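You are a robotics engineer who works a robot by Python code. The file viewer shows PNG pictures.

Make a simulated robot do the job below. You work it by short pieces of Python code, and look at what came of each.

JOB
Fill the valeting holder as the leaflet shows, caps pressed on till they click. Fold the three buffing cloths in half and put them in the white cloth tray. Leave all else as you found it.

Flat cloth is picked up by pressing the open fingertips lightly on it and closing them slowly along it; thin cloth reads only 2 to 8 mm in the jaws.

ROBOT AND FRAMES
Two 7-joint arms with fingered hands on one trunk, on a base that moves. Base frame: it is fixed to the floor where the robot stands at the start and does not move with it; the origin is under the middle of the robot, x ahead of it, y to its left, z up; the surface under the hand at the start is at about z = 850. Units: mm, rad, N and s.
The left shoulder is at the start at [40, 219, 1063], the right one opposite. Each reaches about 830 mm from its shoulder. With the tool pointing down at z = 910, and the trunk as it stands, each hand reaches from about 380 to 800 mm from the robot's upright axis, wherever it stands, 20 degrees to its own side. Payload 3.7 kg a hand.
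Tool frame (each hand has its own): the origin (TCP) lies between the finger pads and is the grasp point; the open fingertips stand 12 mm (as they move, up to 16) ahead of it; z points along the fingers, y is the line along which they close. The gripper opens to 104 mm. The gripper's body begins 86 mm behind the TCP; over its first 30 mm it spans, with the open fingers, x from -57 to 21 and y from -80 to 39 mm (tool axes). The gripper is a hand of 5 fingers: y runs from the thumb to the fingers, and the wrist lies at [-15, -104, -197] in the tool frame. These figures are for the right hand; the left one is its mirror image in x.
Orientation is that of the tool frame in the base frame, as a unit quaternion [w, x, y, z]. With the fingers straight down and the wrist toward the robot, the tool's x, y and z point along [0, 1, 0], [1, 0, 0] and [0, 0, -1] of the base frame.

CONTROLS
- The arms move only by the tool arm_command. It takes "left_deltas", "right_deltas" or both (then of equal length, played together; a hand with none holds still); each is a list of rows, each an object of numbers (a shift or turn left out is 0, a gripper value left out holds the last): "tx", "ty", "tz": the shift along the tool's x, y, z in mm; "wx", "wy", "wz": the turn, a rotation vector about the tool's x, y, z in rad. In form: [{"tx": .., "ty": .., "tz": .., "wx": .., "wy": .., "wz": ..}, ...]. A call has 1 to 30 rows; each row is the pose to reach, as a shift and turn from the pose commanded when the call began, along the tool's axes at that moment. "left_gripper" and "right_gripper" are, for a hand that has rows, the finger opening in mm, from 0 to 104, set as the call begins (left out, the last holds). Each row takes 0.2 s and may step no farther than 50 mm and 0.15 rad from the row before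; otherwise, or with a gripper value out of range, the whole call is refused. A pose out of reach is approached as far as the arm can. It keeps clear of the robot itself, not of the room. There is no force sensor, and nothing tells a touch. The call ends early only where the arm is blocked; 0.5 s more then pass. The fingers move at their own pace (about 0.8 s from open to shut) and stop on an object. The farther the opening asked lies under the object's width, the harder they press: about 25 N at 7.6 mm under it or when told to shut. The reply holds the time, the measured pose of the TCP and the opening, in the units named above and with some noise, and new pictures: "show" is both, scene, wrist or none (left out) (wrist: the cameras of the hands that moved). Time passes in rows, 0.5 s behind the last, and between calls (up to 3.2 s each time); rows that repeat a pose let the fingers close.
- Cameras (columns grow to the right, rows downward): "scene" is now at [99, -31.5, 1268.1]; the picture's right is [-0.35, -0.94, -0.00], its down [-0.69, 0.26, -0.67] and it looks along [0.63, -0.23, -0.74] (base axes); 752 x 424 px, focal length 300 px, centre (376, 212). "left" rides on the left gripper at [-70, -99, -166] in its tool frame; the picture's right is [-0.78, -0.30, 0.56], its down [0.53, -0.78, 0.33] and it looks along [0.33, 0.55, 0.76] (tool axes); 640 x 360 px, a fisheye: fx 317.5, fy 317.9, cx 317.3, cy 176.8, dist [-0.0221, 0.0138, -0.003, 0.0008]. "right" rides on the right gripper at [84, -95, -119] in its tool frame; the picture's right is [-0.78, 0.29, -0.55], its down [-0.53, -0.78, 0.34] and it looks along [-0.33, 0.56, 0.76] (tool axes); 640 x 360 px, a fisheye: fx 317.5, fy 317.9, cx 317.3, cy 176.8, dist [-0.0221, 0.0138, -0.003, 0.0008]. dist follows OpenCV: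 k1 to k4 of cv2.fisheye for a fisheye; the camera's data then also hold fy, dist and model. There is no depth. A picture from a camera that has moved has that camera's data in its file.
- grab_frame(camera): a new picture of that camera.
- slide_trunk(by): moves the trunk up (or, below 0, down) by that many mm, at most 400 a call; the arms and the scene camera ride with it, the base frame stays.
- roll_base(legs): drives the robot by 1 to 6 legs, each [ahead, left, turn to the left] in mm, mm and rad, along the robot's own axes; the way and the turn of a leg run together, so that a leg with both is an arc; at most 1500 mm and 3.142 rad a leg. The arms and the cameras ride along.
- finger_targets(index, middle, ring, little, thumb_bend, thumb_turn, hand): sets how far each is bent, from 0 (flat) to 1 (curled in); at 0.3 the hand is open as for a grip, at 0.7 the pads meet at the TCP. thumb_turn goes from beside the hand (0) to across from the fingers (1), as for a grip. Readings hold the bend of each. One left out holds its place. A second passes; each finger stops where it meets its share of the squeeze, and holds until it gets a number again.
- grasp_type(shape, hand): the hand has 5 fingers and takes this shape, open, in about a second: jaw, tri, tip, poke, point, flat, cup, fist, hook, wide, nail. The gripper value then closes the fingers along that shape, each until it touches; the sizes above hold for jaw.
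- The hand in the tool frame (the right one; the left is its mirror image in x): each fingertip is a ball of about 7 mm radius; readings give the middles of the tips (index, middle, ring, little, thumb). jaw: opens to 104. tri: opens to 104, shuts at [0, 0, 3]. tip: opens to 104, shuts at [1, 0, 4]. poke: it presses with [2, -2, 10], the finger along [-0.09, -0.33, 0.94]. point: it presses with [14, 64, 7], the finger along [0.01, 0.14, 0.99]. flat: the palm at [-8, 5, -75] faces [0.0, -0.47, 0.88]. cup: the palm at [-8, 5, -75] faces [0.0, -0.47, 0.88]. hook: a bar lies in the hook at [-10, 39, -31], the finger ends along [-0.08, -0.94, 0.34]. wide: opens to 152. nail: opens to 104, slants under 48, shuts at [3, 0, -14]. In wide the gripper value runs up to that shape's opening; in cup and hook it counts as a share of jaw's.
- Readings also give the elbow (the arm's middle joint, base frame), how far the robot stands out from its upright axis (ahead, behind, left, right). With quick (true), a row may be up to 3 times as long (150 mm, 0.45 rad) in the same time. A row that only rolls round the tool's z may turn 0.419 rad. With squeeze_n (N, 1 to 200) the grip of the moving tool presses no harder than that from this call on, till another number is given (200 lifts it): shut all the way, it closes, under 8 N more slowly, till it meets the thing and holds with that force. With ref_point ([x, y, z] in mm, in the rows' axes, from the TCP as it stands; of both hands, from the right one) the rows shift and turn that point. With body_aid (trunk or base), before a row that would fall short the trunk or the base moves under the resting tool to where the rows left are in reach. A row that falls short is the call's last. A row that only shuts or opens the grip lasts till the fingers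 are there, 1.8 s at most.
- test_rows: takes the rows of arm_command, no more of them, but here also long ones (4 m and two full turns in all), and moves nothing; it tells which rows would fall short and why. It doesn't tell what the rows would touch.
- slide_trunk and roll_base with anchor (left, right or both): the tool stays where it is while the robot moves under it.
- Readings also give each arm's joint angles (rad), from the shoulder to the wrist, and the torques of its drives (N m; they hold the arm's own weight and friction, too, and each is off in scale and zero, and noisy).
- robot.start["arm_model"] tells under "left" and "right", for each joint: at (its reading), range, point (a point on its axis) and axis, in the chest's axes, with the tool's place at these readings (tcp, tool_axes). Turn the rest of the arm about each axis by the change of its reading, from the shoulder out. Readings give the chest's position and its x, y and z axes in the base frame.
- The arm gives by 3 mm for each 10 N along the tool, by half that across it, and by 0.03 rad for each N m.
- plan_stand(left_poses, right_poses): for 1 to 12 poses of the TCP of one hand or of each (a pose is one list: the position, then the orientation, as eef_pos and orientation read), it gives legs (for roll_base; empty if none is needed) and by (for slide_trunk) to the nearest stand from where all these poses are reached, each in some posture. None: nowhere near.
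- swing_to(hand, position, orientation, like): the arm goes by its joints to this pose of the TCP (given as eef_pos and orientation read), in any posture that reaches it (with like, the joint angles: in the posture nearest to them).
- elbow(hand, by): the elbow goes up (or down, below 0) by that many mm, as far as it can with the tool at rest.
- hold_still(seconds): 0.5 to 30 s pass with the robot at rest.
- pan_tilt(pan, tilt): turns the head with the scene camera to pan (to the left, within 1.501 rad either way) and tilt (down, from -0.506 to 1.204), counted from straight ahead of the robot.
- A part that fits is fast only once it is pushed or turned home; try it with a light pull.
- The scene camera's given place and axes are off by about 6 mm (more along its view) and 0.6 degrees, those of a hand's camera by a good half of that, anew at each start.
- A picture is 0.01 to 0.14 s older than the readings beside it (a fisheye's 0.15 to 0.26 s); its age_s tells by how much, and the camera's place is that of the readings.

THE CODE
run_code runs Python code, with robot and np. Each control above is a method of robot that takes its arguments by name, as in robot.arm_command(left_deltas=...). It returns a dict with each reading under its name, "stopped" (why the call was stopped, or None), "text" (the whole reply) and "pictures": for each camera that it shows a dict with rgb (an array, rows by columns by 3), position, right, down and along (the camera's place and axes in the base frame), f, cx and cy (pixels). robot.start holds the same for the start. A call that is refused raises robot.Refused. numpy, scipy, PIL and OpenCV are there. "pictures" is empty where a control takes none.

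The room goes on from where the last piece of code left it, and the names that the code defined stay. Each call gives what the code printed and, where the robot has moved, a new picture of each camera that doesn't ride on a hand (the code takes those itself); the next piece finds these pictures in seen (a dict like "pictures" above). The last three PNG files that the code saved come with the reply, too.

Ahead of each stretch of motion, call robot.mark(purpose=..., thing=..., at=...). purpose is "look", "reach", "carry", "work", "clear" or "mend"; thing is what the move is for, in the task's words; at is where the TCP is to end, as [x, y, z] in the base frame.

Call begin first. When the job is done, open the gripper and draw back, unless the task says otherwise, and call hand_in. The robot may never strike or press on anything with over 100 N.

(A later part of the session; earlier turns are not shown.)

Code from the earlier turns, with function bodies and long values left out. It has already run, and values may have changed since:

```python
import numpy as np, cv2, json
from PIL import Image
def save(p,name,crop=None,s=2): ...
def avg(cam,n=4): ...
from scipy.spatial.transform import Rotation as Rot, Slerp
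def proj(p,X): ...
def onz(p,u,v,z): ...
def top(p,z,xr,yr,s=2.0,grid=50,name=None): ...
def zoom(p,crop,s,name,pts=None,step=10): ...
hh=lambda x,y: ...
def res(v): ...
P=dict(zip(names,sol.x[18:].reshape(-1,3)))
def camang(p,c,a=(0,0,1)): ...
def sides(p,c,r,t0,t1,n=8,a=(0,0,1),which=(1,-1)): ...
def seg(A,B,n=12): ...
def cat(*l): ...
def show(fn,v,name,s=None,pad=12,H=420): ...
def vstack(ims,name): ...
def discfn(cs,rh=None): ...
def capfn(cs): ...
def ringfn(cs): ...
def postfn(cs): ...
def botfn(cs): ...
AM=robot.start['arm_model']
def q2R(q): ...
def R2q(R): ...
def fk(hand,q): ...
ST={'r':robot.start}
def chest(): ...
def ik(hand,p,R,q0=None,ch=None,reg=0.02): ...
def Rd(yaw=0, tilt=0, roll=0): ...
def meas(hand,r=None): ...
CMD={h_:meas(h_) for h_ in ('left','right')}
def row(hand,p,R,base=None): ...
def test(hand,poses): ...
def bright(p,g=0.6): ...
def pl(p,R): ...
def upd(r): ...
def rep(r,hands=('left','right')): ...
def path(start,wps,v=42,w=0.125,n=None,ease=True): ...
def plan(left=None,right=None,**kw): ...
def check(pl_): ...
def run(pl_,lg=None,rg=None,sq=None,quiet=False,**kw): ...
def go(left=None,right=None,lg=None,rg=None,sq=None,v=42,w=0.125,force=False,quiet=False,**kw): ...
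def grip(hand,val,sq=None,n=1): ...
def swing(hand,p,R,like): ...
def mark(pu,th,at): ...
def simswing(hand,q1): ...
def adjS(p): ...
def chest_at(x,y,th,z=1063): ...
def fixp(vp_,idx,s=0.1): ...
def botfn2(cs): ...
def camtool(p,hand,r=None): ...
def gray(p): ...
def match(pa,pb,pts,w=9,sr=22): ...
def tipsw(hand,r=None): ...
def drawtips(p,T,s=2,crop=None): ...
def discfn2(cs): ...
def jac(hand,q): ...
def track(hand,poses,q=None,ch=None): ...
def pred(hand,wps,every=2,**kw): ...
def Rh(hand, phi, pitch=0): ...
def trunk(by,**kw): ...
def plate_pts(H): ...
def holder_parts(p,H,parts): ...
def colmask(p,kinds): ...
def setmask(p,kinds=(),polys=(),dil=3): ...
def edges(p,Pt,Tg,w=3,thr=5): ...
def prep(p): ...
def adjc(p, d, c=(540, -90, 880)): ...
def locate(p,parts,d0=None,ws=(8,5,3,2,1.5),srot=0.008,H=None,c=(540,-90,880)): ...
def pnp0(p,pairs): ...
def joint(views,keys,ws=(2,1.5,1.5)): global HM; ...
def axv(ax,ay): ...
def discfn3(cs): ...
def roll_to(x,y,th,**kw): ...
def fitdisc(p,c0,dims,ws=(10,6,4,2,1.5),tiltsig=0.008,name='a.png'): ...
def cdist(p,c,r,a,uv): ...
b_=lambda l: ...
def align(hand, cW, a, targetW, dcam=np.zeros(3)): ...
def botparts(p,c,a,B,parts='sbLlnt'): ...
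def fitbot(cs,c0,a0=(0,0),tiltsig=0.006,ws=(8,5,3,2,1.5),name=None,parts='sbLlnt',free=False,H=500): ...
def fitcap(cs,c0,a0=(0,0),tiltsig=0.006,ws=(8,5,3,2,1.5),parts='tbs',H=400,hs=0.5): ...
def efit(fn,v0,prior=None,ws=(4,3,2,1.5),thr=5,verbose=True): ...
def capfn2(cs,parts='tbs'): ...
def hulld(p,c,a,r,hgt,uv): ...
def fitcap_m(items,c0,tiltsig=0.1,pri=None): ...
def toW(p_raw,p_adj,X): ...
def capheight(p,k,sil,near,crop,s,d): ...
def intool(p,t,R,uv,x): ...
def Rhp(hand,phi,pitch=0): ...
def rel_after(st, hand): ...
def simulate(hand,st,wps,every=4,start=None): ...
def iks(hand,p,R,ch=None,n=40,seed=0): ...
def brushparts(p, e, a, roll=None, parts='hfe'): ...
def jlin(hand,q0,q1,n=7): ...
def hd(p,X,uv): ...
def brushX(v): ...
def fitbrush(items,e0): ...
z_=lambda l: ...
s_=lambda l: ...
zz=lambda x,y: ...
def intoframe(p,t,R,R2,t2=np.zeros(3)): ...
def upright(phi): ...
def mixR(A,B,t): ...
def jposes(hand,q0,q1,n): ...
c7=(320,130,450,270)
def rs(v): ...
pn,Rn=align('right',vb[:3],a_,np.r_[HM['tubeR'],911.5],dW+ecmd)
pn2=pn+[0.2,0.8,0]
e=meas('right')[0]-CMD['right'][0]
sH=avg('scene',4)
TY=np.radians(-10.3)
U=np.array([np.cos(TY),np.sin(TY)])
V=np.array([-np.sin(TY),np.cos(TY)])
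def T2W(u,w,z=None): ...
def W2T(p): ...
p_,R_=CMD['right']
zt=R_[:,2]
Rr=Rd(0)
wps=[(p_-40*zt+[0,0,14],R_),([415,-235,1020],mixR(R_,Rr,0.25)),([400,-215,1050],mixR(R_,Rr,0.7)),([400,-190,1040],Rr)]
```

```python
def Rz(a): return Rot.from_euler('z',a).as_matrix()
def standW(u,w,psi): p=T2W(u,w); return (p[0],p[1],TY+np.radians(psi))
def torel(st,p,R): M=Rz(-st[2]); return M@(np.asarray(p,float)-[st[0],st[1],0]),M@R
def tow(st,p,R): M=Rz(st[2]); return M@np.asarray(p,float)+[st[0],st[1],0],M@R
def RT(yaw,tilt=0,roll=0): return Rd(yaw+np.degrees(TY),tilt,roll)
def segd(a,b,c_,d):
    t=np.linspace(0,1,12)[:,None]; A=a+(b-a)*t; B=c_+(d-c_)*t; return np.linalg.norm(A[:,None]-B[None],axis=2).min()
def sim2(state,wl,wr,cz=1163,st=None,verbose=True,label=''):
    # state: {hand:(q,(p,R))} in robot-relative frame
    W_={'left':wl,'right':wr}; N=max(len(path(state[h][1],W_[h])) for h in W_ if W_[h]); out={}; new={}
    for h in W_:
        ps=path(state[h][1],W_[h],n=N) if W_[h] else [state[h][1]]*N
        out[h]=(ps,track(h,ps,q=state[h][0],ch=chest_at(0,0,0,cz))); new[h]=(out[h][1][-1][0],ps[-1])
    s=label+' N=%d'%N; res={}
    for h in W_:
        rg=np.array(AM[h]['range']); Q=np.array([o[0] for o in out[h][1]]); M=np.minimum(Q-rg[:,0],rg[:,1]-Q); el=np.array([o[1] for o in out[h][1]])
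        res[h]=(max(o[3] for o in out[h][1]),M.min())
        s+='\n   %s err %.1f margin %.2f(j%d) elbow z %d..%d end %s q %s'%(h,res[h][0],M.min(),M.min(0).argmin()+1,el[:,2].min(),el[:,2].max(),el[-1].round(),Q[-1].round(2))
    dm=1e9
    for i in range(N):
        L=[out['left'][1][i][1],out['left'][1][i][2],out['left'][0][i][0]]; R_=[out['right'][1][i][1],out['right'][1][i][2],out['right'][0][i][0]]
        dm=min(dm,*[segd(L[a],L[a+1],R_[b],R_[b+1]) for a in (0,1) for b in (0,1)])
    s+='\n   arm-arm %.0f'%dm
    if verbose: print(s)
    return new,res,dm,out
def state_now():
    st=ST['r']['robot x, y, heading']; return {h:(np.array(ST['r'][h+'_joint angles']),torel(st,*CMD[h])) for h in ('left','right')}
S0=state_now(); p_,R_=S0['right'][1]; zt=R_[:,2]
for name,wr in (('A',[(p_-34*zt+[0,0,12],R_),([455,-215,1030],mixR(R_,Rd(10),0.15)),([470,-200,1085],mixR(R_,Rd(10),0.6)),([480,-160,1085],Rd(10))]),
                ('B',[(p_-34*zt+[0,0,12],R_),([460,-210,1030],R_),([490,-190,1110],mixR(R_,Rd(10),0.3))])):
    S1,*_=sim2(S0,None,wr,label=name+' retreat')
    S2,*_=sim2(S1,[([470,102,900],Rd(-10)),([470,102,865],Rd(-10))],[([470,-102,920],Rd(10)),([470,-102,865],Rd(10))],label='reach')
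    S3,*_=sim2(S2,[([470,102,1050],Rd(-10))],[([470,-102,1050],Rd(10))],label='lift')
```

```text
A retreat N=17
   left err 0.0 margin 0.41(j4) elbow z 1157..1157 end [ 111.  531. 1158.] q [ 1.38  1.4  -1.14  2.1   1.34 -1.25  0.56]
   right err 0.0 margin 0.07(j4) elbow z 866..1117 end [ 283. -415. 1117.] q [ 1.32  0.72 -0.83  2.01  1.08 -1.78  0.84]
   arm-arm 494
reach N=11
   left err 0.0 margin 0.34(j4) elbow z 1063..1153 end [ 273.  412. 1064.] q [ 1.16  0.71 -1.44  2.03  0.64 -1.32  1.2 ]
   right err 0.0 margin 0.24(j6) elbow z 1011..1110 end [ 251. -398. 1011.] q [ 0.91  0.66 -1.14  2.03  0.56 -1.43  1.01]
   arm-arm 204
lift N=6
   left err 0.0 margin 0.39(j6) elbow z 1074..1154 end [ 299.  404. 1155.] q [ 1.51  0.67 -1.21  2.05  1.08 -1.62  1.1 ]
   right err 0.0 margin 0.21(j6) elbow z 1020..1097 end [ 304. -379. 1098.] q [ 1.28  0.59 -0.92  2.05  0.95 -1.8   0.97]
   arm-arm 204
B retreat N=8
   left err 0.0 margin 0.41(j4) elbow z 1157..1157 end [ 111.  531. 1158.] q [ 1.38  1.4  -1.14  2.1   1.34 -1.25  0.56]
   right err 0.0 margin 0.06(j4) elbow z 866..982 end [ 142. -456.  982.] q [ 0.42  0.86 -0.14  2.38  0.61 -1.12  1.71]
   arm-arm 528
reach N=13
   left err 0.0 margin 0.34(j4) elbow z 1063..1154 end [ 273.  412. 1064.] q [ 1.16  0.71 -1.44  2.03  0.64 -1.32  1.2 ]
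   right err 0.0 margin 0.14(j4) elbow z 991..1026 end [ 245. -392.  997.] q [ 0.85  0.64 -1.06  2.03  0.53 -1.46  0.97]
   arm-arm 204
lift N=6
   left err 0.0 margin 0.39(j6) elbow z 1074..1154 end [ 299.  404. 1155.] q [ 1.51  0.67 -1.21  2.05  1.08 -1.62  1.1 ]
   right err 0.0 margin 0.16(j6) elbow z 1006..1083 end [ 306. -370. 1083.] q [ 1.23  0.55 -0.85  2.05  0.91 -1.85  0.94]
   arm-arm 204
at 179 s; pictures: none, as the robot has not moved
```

```python
HS=102
def pair(uc,wc,z,th,twl=0,twr=0,tilt=0,h=HS,inw=10):
    d=np.array([np.sin(np.radians(th)),-np.cos(np.radians(th))])
    return {'left':(T2W(uc-h*d[0],wc-h*d[1],z),RT(th-inw-twl,tilt)),'right':(T2W(uc+h*d[0],wc+h*d[1],z),RT(th+inw-twr,tilt))}
def relw(st,ps): return [torel(st,*p['left']) for p in ps],[torel(st,*p['right']) for p in ps]
S1,*_=sim2(S0,None,[(p_-34*zt+[0,0,12],R_),([455,-215,1030],mixR(R_,Rd(10),0.15)),([470,-200,1085],mixR(R_,Rd(10),0.6)),([480,-160,1085],Rd(10))],verbose=False)
S2,*_=sim2(S1,[([470,102,900],Rd(-10)),([470,102,865],Rd(-10))],[([470,-102,920],Rd(10)),([470,-102,865],Rd(10))],verbose=False)
S3,*_=sim2(S2,[([470,102,1050],Rd(-10))],[([470,-102,1050],Rd(10))],verbose=False)
import itertools
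for u0,w0,psi in ((20,-480,25),(40,-540,35),(60,-600,40),(80,-650,45),(110,-700,55),(60,-560,55)):
    st=standW(u0,w0,psi); cu=u0+470*np.cos(np.radians(psi)); cw=w0+470*np.sin(np.radians(psi))
    print('=== stand',u0,w0,psi,'cloth arrives at',round(cu),round(cw),'leg dist %.0f corner %.0f'%(np.hypot(276-u0,-169-w0),np.hypot(245-u0,max(0,-468-w0))))
    for nm,(wa,wb) in (('->left',(-455,-268)),('->right',(-235,-392))):
        ps=[pair((cu+501)/2,(cw+wa)/2,1050,(psi+90)/2,5,5),pair(501,wa,1010,90,10,10),pair(501,(wa+wb)/2,960,90,10,10),pair(501,wb,882,90,10,10)]
        S4,res,dm,out=sim2(S3,*relw(st,ps),label=nm)
```

```text
=== stand 20 -480 25 cloth arrives at 446 -281 leg dist 403 corner 225
->left N=15
   left err 7.1 margin 0.03(j6) elbow z 1158..1243 end [ 356.  242. 1185.] q [ 1.66  0.12 -1.94  1.81  1.18 -1.71  2.5 ]
   right err 0.0 margin 0.28(j6) elbow z 1048..1096 end [ 327. -287. 1048.] q [ 1.15  0.27 -0.95  0.97  1.33 -1.19 -0.66]
   arm-arm 196
->right N=15
   left err 7.2 margin 0.03(j6) elbow z 1138..1209 end [ 345.  140. 1138.] q [ 1.5  -0.2  -1.79  1.6   1.16 -1.93  2.57]
   right err 0.0 margin 0.27(j6) elbow z 1031..1121 end [ 272. -388. 1031.] q [ 1.    0.62 -0.86  1.33  1.43 -1.25 -0.67]
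   arm-arm 201
=== stand 40 -540 35 cloth arrives at 425 -270 leg dist 440 corner 217
->left N=15
   left err 6.1 margin 0.03(j6) elbow z 1158..1234 end [ 356.  246. 1176.] q [ 1.63  0.14 -1.91  1.79  1.07 -1.66  2.32]
   right err 0.0 margin 0.27(j6) elbow z 1039..1096 end [ 310. -326. 1039.] q [ 1.1   0.4  -0.93  1.12  1.26 -1.16 -0.47]
   arm-arm 199
->right N=13
   left err 7.0 margin 0.03(j6) elbow z 1115..1173 end [ 346.  152. 1116.] q [ 1.43 -0.16 -1.73  1.67  0.99 -1.95  2.4 ]
   right err 0.0 margin 0.28(j6) elbow z 1031..1112 end [ 239. -425. 1032.] q [ 0.93  0.76 -0.84  1.5   1.38 -1.18 -0.46]
   arm-arm 201
=== stand 60 -600 40 cloth arrives at 420 -298 leg dist 482 corner 227
->left N=14
   left err 6.3 margin 0.03(j6) elbow z 1158..1225 end [ 352.  277. 1166.] q [ 1.6   0.24 -1.88  1.79  0.98 -1.62  2.15]
   right err 0.0 margin 0.27(j6) elbow z 1041..1096 end [ 315. -317. 1042.] q [ 1.11  0.37 -0.94  1.09  1.21 -1.13 -0.37]
   arm-arm 200
->right N=13
   left err 5.5 margin 0.03(j6) elbow z 1094..1163 end [ 348.  191. 1094.] q [ 1.36 -0.03 -1.66  1.77  0.86 -1.97  2.25]
   right err 0.0 margin 0.28(j6) elbow z 1030..1116 end [ 242. -422. 1031.] q [ 0.93  0.75 -0.87  1.54  1.3  -1.15 -0.32]
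   arm-arm 201
=== stand 80 -650 45 cloth arrives at 412 -318 leg dist 519 corner 246
->left N=13
   left err 6.3 margin 0.03(j6) elbow z 1150..1212 end [ 348.  295. 1151.] q [ 1.55  0.29 -1.82  1.76  0.9  -1.58  1.99]
   right err 0.0 margin 0.27(j6) elbow z 1043..1096 end [ 316. -315. 1044.] q [ 1.12  0.36 -0.94  1.07  1.16 -1.11 -0.29]
   arm-arm 201
->right N=12
   left err 1.2 margin 0.03(j6) elbow z 1069..1162 end [ 343.  217. 1069.] q [ 1.27  0.05 -1.58  1.82  0.72 -1.98  2.06]
   right err 0.0 margin 0.29(j6) elbow z 1031..1118 end [ 242. -422. 1031.] q [ 0.94  0.75 -0.88  1.57  1.23 -1.13 -0.19]
   arm-arm 201
=== stand 110 -700 55 cloth arrives at 380 -315 leg dist 556 corner 268
->left N=14
   left err 4.0 margin 0.03(j6) elbow z 1128..1187 end [ 350.  280. 1129.] q [ 1.47  0.25 -1.72  1.64  0.81 -1.5   1.75]
   right err 0.0 margin 0.26(j6) elbow z 1038..1096 end [ 297. -353. 1038.] q [ 1.07  0.49 -0.91  1.19  1.08 -1.11 -0.12]
   arm-arm 204
->right N=12
   left err 0.0 margin 0.14(j6) elbow z 1069..1162 end [ 343.  219. 1070.] q [ 1.27  0.06 -1.57  1.8   0.67 -1.87  1.89]
   right err 0.0 margin 0.28(j6) elbow z 1037..1113 end [ 211. -452. 1038.] q [ 0.87  0.88 -0.86  1.69  1.16 -1.09  0.01]
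   arm-arm 190
=== stand 60 -560 55 cloth arrives at 330 -175 leg dist 447 corner 207
->left N=18
   left err 79.7 margin 0.03(j2) elbow z 1156..1220 end [ 351.  159. 1157.] q [ 1.57 -0.14 -1.84  1.58  0.98 -1.59  2.06]
   right err 0.0 margin 0.24(j6) elbow z 1034..1191 end [ 204. -456. 1034.] q [ 0.83  0.89 -0.74  1.56  1.24 -1.12 -0.19]
   arm-arm 204
->right N=11
   left err 2.2 margin 0.03(j2) elbow z 1080..1169 end [ 315.   87. 1081.] q [ 1.29 -0.37 -1.66  1.55  0.76 -1.94  2.09]
   right err 0.0 margin 0.28(j6) elbow z 1078..1102 end [  98. -523. 1102.] q [ 0.58  1.34 -0.71  1.85  1.5  -0.88 -0.24]
   arm-arm 197
at 179 s; pictures: none, as the robot has not moved
```

```python
p_,R_=CMD['right']; zt=R_[:,2]
wr=[(p_-34*zt+[0,0,12],R_),([462,-219,1030],mixR(R_,Rd(10),0.15)),([477,-204,1088],mixR(R_,Rd(10),0.6)),([487,-170,1090],Rd(10))]
mark('clear','second brush',[487,-170,1090])
go(right=wr)
sA=avg('scene',4); zoom(sA,(230,120,450,290),5,'a.png')
mark('look','buffing cloths',[487,-170,1090])
r=upd(robot.pan_tilt(pan=1.05,tilt=0.85)); sB=avg('scene',3); save(sB,'s.png')
```

```text
t=183.1 stop=None
 right [486.1, -172.0, 1089.3] err [-0.9, -2.0, -0.7] rot [-0.1, -0.2, 0.2] grip 43.3 q [1.32, 0.74, -0.8, 2.02, 1.09, -1.8, 0.81] chest z 1162.5
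at 185 s; pictures: scene, a.png, s.png
```

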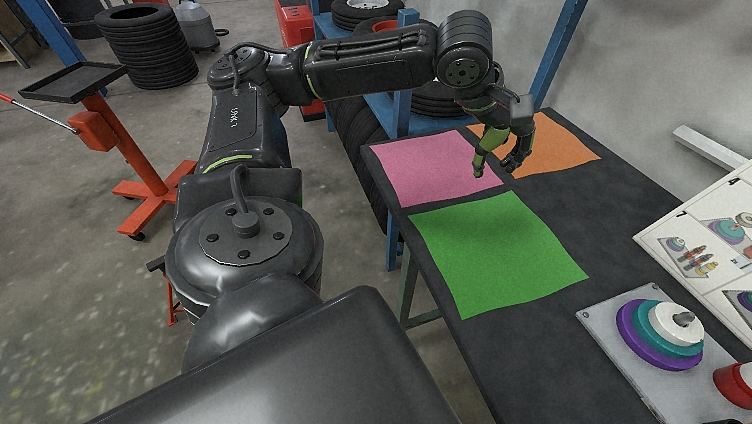

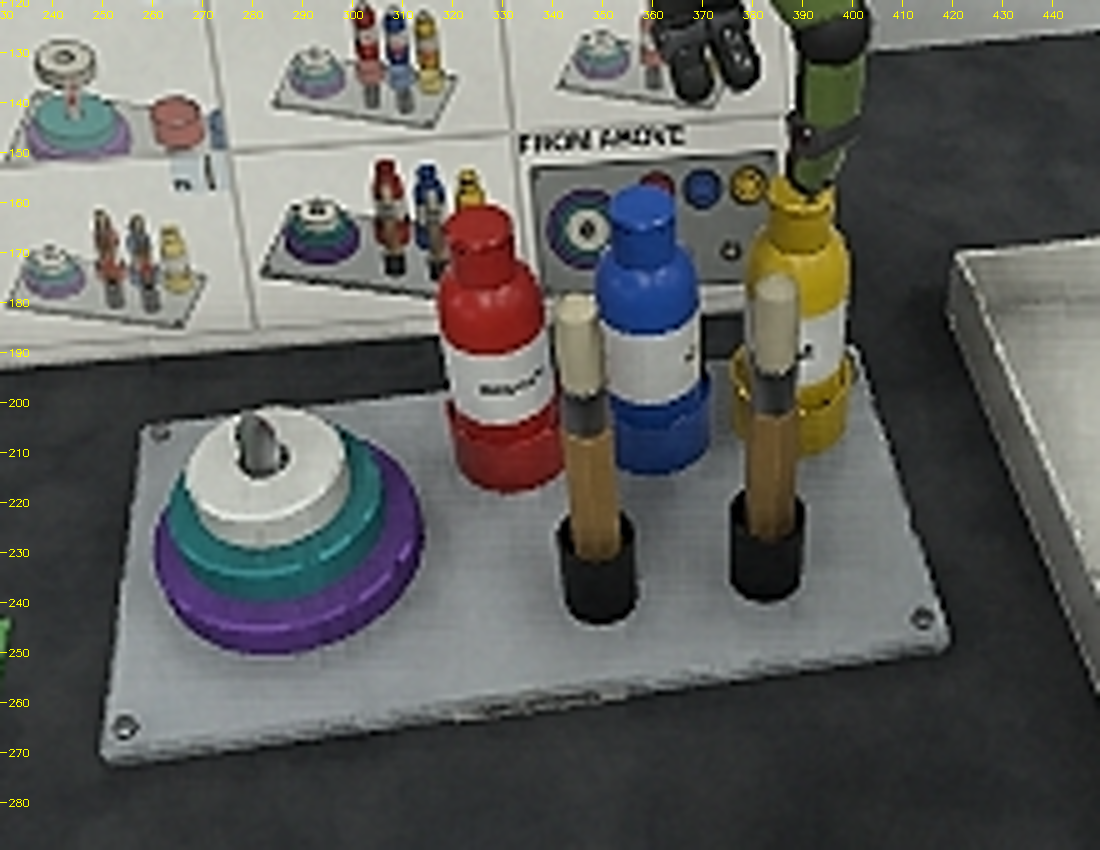

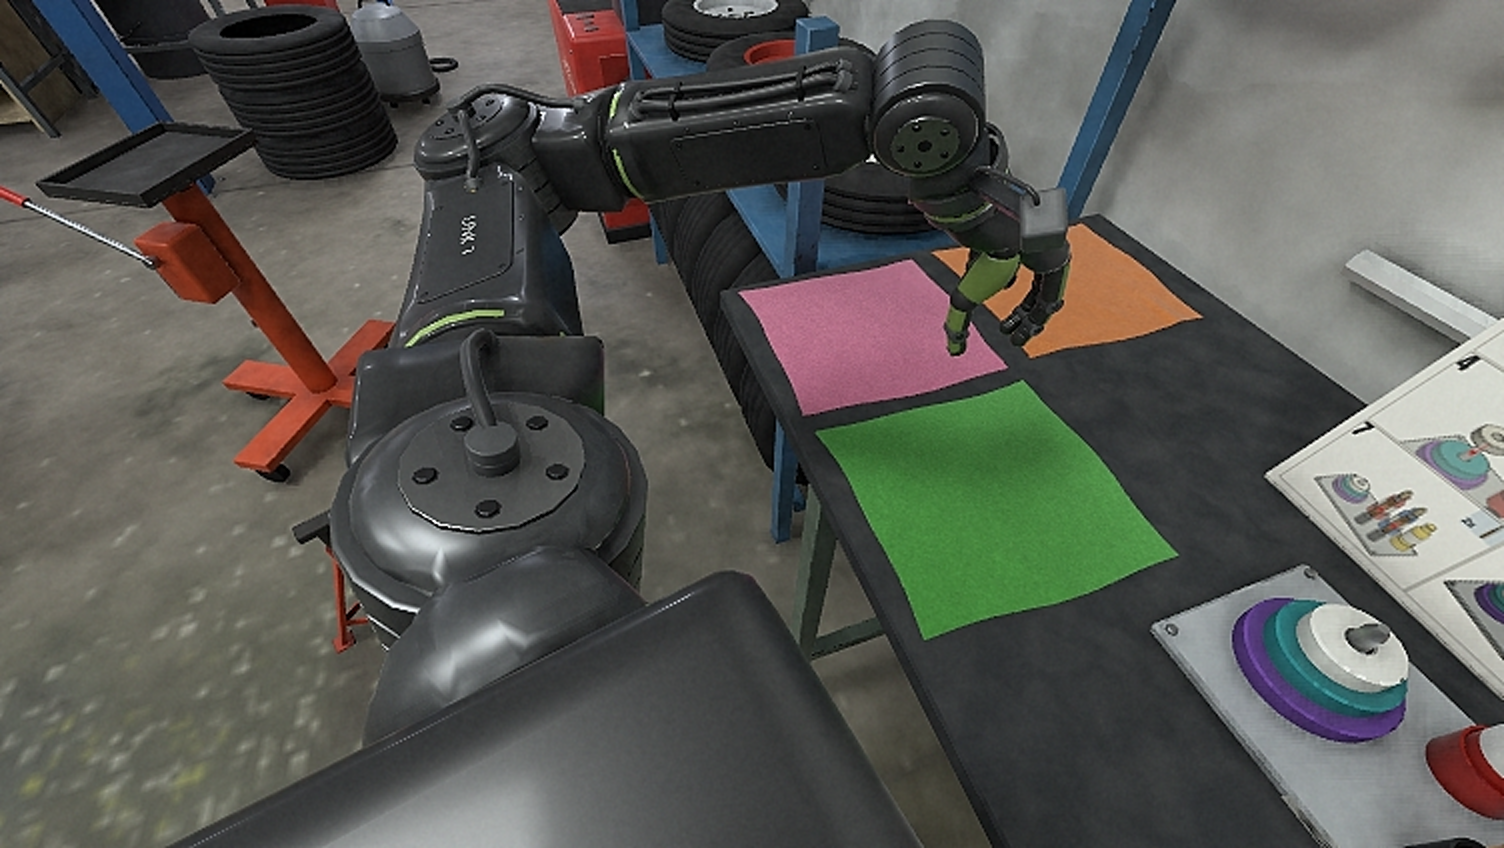

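```python
def T(p,x,y,z): 
    X=onz(p,*hh(x,y),z); return np.r_[W2T(X),X[2]].round()
for nm,x,y in (('axle foot',342,650),('axle foot2',362,640),('axle rear foot',385,590),('jack wheel',278,478),('jack foot2',226,392),('jack foot3',392,335),('rack post foot',782,541),('rack post2',660,262),('red thing',612,242),('table leg?',800,690)):
    print(nm,T(sB,x,y,0))
for z in (300,350,400,450): print('axle top',z,T(sB,298,535,z))
for z in (1000,1100,1150,1200,1250): print('rack post top',z,T(sB,815,25,z))
for z in (800,850,900): print('jack tray',z,T(sB,150,207,z),T(sB,255,140,z))
for nm,pts in (('green',[(925,640),(817,433),(1024,380),(1179,555)]),('pink',[(803,415),(738,292),(912,260),(1007,368)]),('orange',[(1030,358),(932,253),(1082,224),(1202,317)]),('table',[(722,292),(1097,214),(990,845)])):
    print(nm,[T(sB,*q,857)[:2].tolist() for q in pts])
zoom(sB,(100,120,260,360),4,'a.png'); zoom(sB,(340,0,620,300),4,'b.png')
```

```text
axle foot [-655.  883.    0.]
axle foot2 [-614.  893.   -0.]
axle rear foot [-570. 1009.   -0.]
jack wheel [-870. 1473.    0.]
jack foot2 [-1080.  1907.     0.]
jack foot3 [-593. 2029.    0.]
rack post foot [393. 812.   0.]
rack post2 [ 395. 2150.    0.]
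red thing [ 242. 2358.    0.]
table leg? [296. 454.   0.]
axle top 300 [-606.  994.  300.]
axle top 350 [-575.  952.  350.]
axle top 400 [-544.  909.  400.]
axle top 450 [-513.  866.  450.]
rack post top 1000 [ 626. 1329. 1000.]
rack post top 1100 [ 471.  989. 1100.]
rack post top 1150 [ 393.  820. 1150.]
rack post top 1200 [ 316.  650. 1200.]
rack post top 1250 [ 238.  480. 1250.]
jack tray 800 [-650. 1430.  800.] [-518. 1683.  800.]
jack tray 850 [-587. 1311.  850.] [-467. 1542.  850.]
jack tray 900 [-525. 1192.  900.] [-417. 1401.  900.]
green [[263.0, 224.0], [269.0, 470.0], [538.0, 464.0], [532.0, 215.0]]
pink [[264.0, 500.0], [268.0, 746.0], [538.0, 734.0], [532.0, 488.0]]
orange [[569.0, 494.0], [575.0, 740.0], [844.0, 732.0], [837.0, 485.0]]
table [[247.0, 753.0], [888.0, 749.0], [231.0, 81.0]]
at 185 s; pictures: a.png, b.png
```

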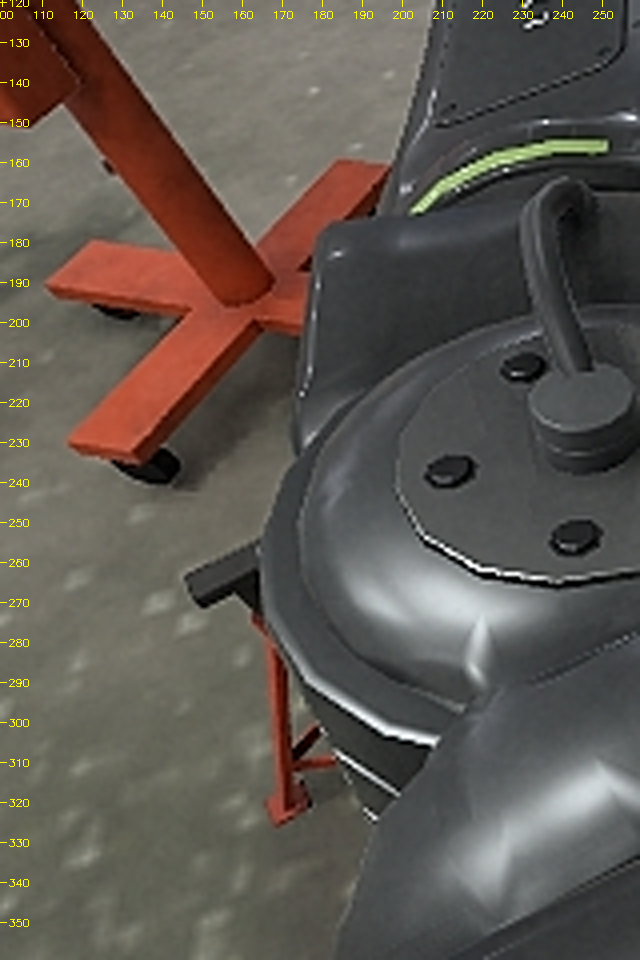

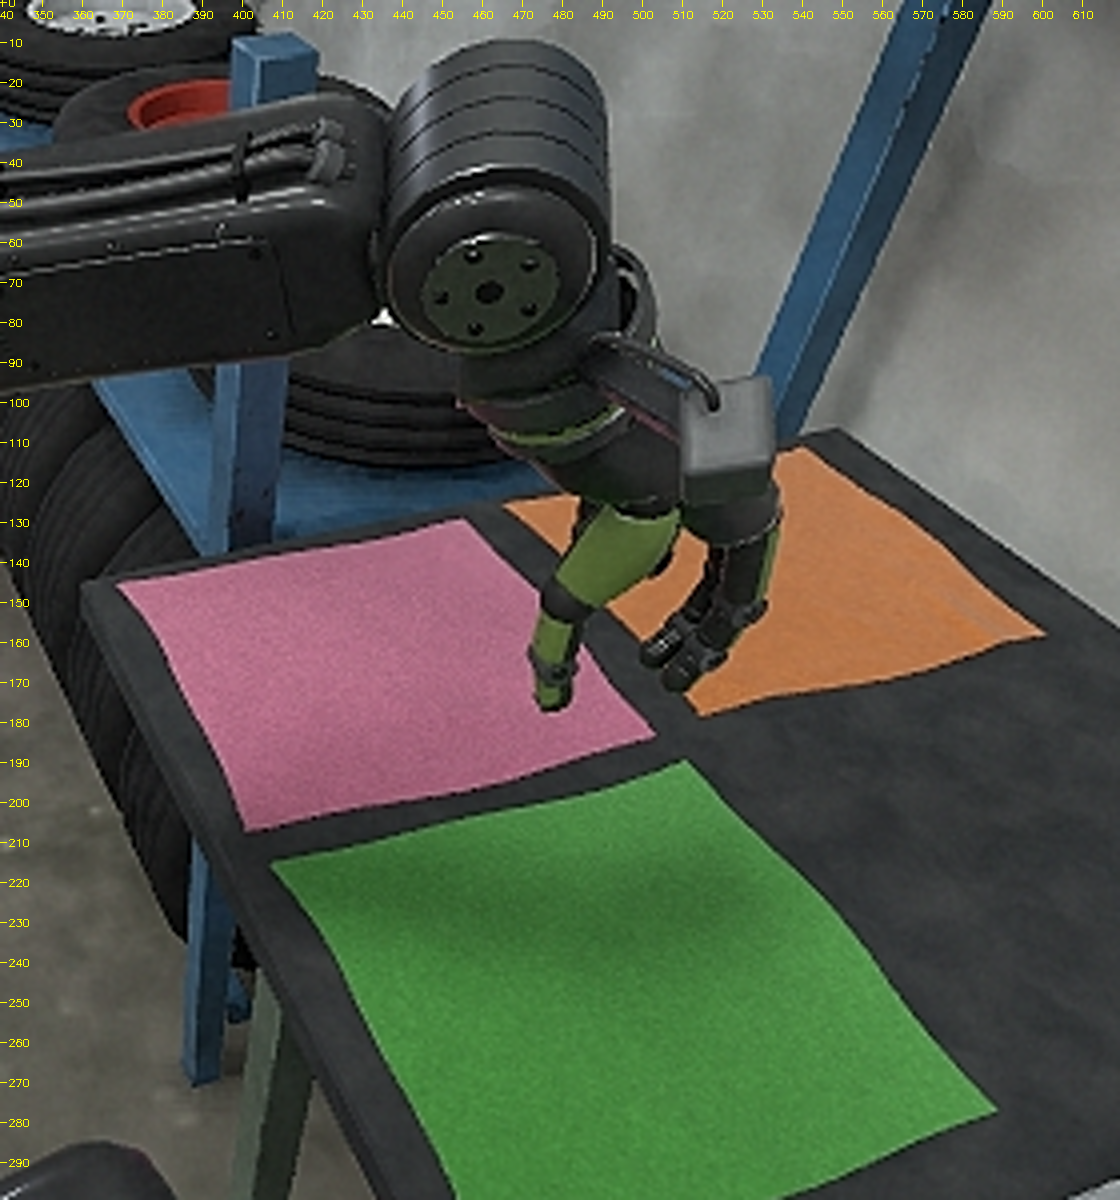

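```python
an=np.linspace(0,2*np.pi,90)
pts=np.vstack([np.array([T2W(-70+r0*np.cos(a),w0+r0*np.sin(a),0) for a in an]) for r0,w0 in ((340,352),(340,450))])
pts=pts[((pts-sB['position'])@sB['along'])>100]
im=zoom(sB,(0,100,500,424),3,None); 
for q in proj(sB,pts): cv2.circle(im,(int(q[0]*3),int((q[1]-100)*3)),3,(255,0,255),-1)
Image.fromarray(im).save('a.png')
lB=avg('left',2); save(lB,'b.png')
```

```text
at 185 s; pictures: a.png, b.png
```

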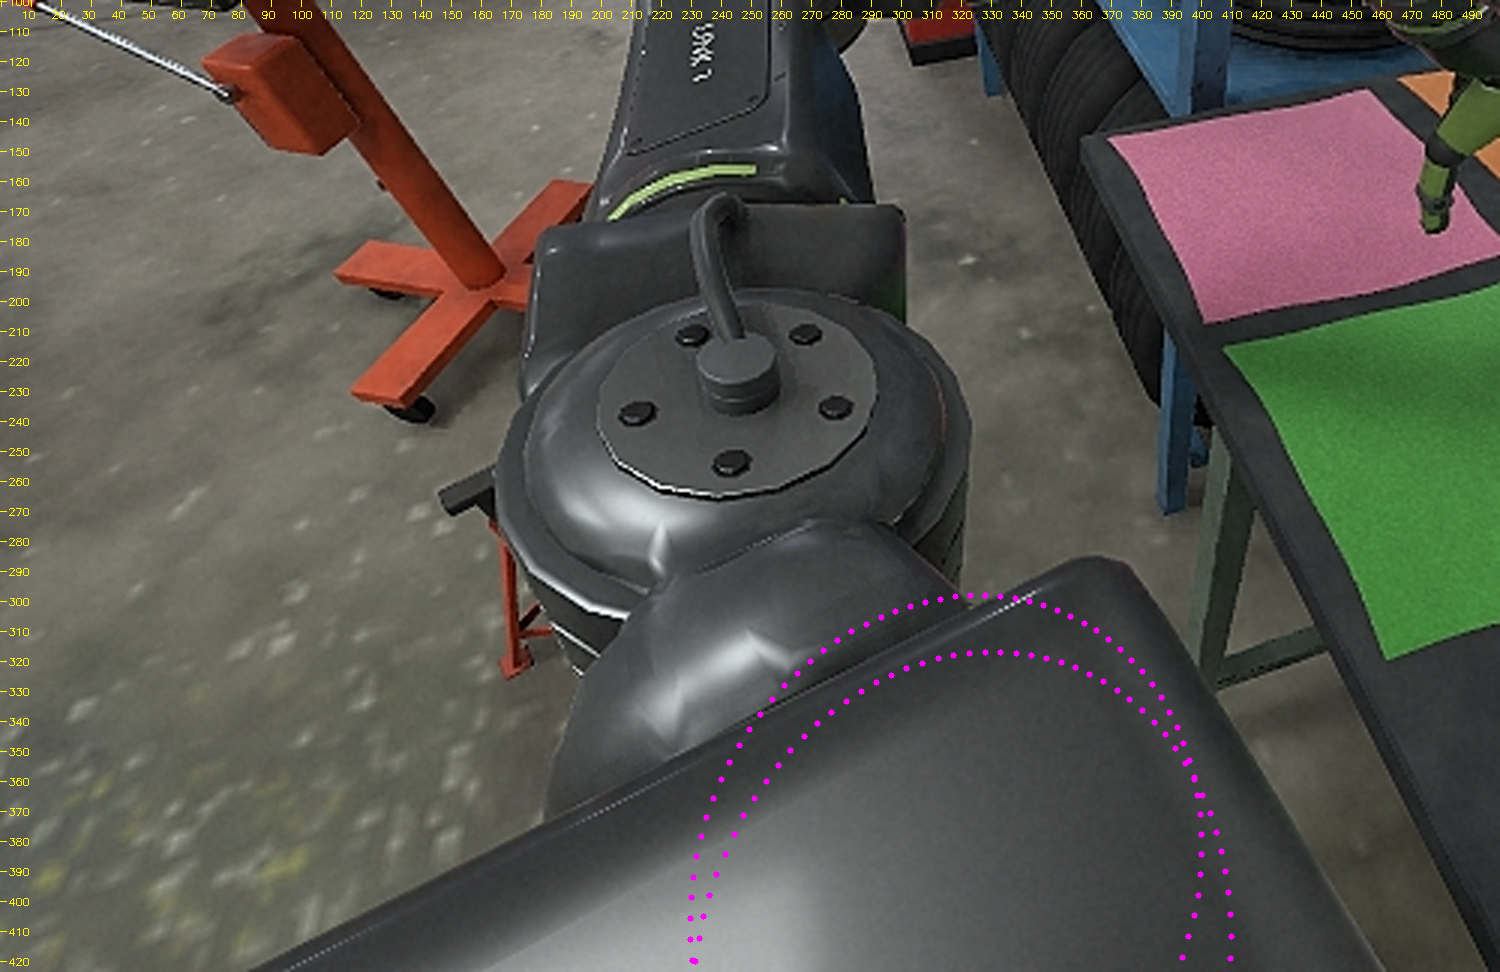

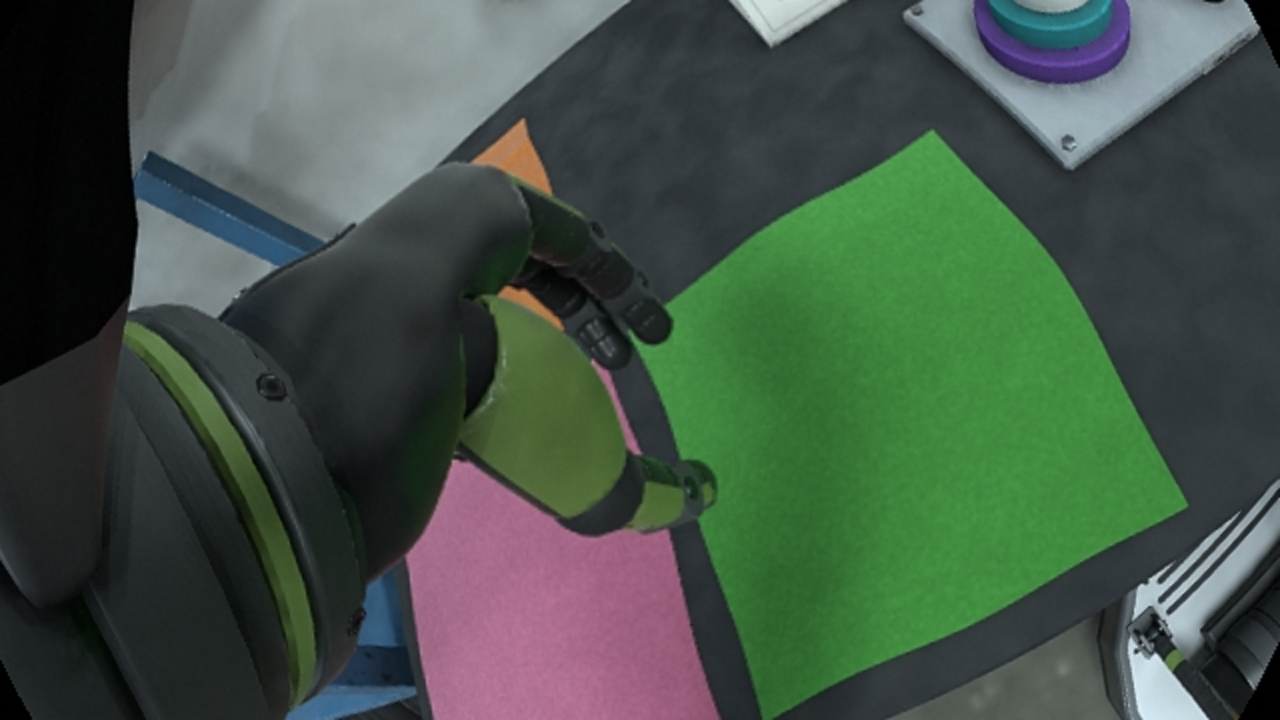

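```python
mark('reach','green cloth',list(T2W(400,243,866).round()))
upd(robot.pan_tilt(pan=0.0,tilt=0.9))
stG=standW(-70,345,0); r=roll_to(*stG)
sG=avg('scene',5); save(sG,'s.png'); print(r['stands out'])
def topT(p,z,ur,wr,s=2.0,grid=50,name=None):
    q=intoframe(p,np.zeros(3),Rz(TY),np.eye(3)); return top(q,z,ur,wr,s,grid,name)
topT(sG,857,(220,900),(150,860),1.6,50,'a.png')
```

```text
[-47.35311867714142, 353.52579731635836, -0.18076891295541594] [-10.0, 344.7, -0.17]
t=189.8 stop=None
 left [480.8, 590.1, 1029.7] err [0.0, 0.0, 0.0] rot [0.0, 0.0, 0.0] grip 42.1 q [1.39, 1.4, -1.13, 2.11, 1.34, -1.25, 0.57]
 right [432.0, 93.1, 1089.9] err [0.0, 0.0, 0.0] rot [0.0, 0.0, 0.0] grip 43.3 q [1.32, 0.74, -0.8, 2.02, 1.09, -1.8, 0.82] chest z 1162.5
[550.0, 340.0, 600.0, 500.0]
at 190 s; pictures: scene, s.png, a.png
```

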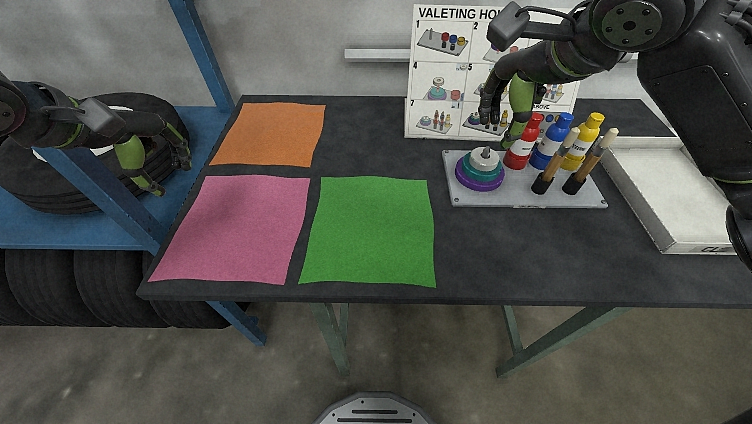

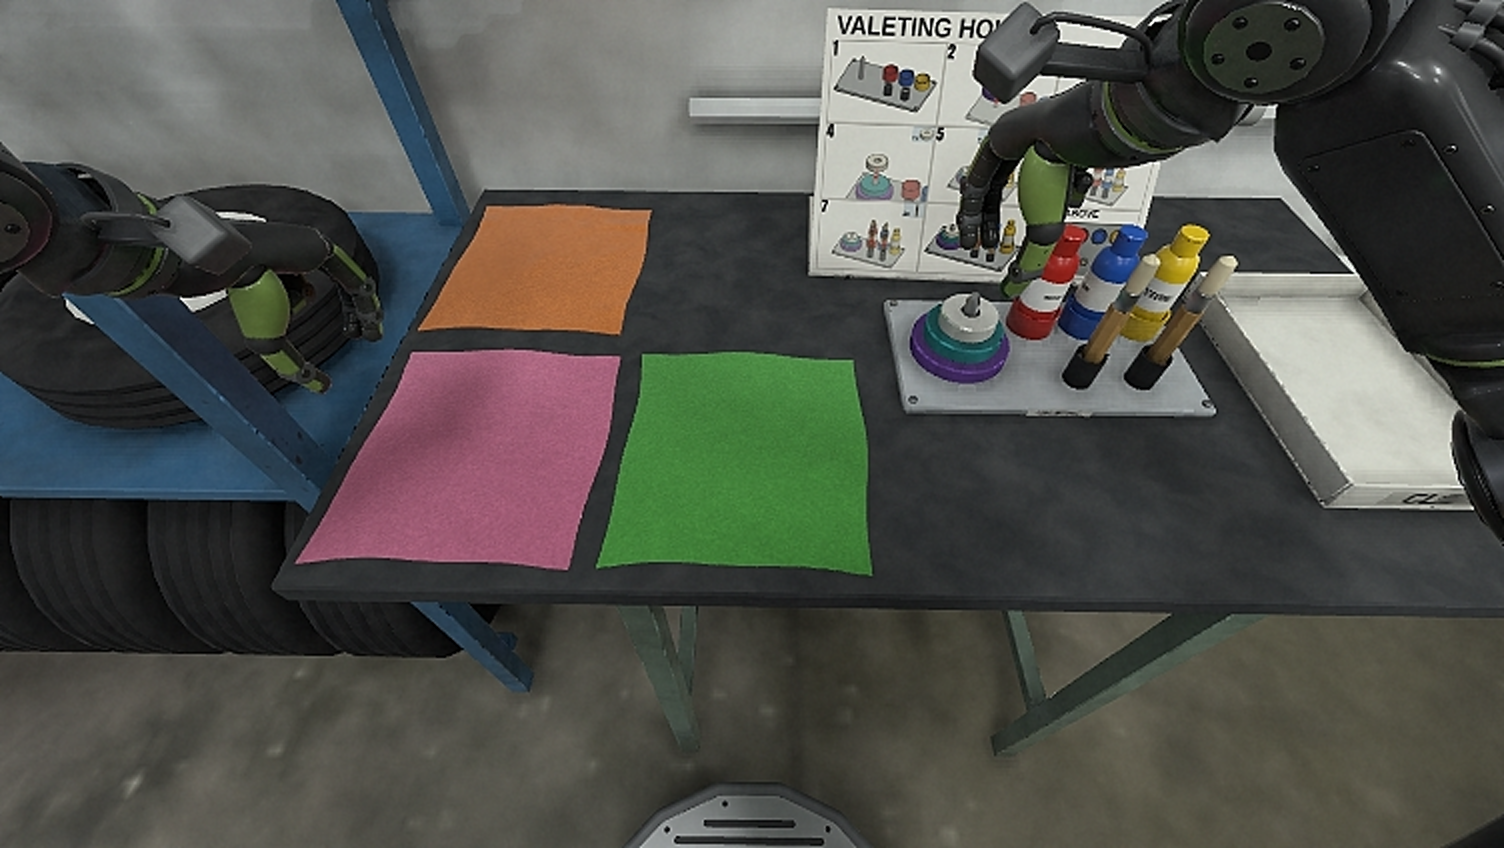

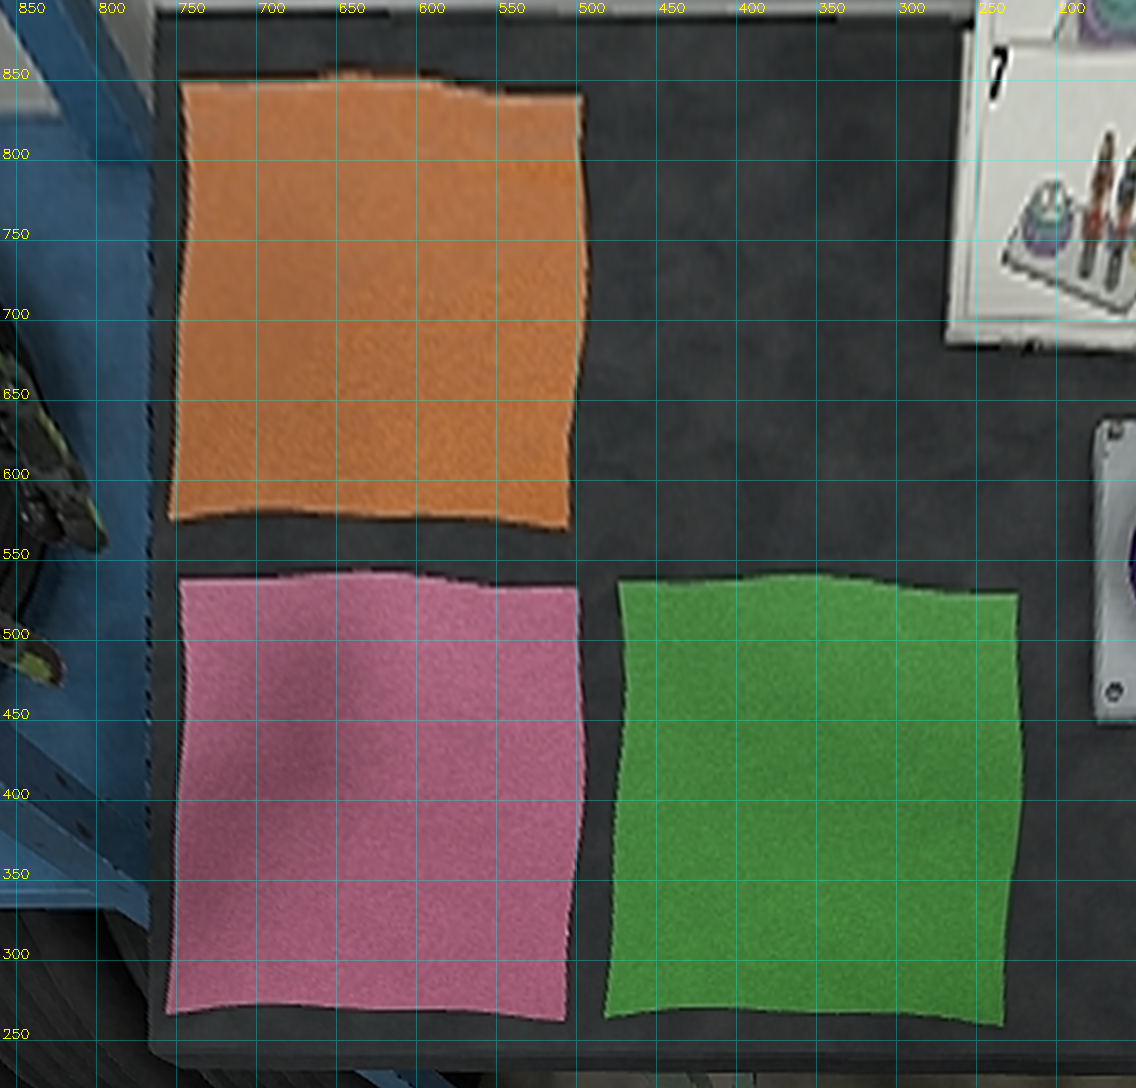

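```python
pL=T2W(403,451); pR=T2W(398,248)+[2,5]
RL=RT(-10-1); RR=RT(10-1)
wl=[(np.r_[T2W(395,520),965],RL),(np.r_[pL,888],RL)]; wr=[(np.r_[T2W(402,225),985],RR),(np.r_[pR,886],RR)]
S1,res,dm,out=sim2(state_now(),[torel(ST['r']['robot x, y, heading'],*w_) for w_ in wl],[torel(ST['r']['robot x, y, heading'],*w_) for w_ in wr])
go(left=wl,right=wr,lg=58,rg=58)
sG2=avg('scene',4); lG=avg('left',3); rG=avg('right',3)
def tipsW(h):
    p,R=meas(h); return p+np.array(ST['r'][h+'_fingertips'])[[0,1,4]]@R.T
zoom(sG2,(250,130,500,330),5,'a.png',np.vstack([tipsW('left'),tipsW('right')]))
save(lG,'l.png'); save(rG,'r.png')
```

```text
N=8
   left err 0.0 margin 0.36(j4) elbow z 1073..1152 end [ 272.  419. 1074.] q [ 1.19  0.73 -1.39  2.04  0.71 -1.33  1.13]
   right err 0.0 margin 0.23(j6) elbow z 1014..1108 end [ 264. -384. 1014.] q [ 0.95  0.61 -1.12  2.04  0.57 -1.52  1.05]
   arm-arm 198
t=192.4 stop=None
 left [477.1, 371.7, 888.7] err [-0.0, 0.0, 0.7] rot [0.0, 0.0, -0.0] grip 57.9 q [1.18, 0.74, -1.37, 2.06, 0.71, -1.34, 1.12]
 right [437.7, 176.9, 885.7] err [-0.2, -0.9, -0.3] rot [-0.1, -0.1, 0.2] grip 55.5 q [0.95, 0.61, -1.12, 2.05, 0.57, -1.53, 1.04] chest z 1162.1
at 192 s; pictures: scene, a.png, l.png, r.png
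```

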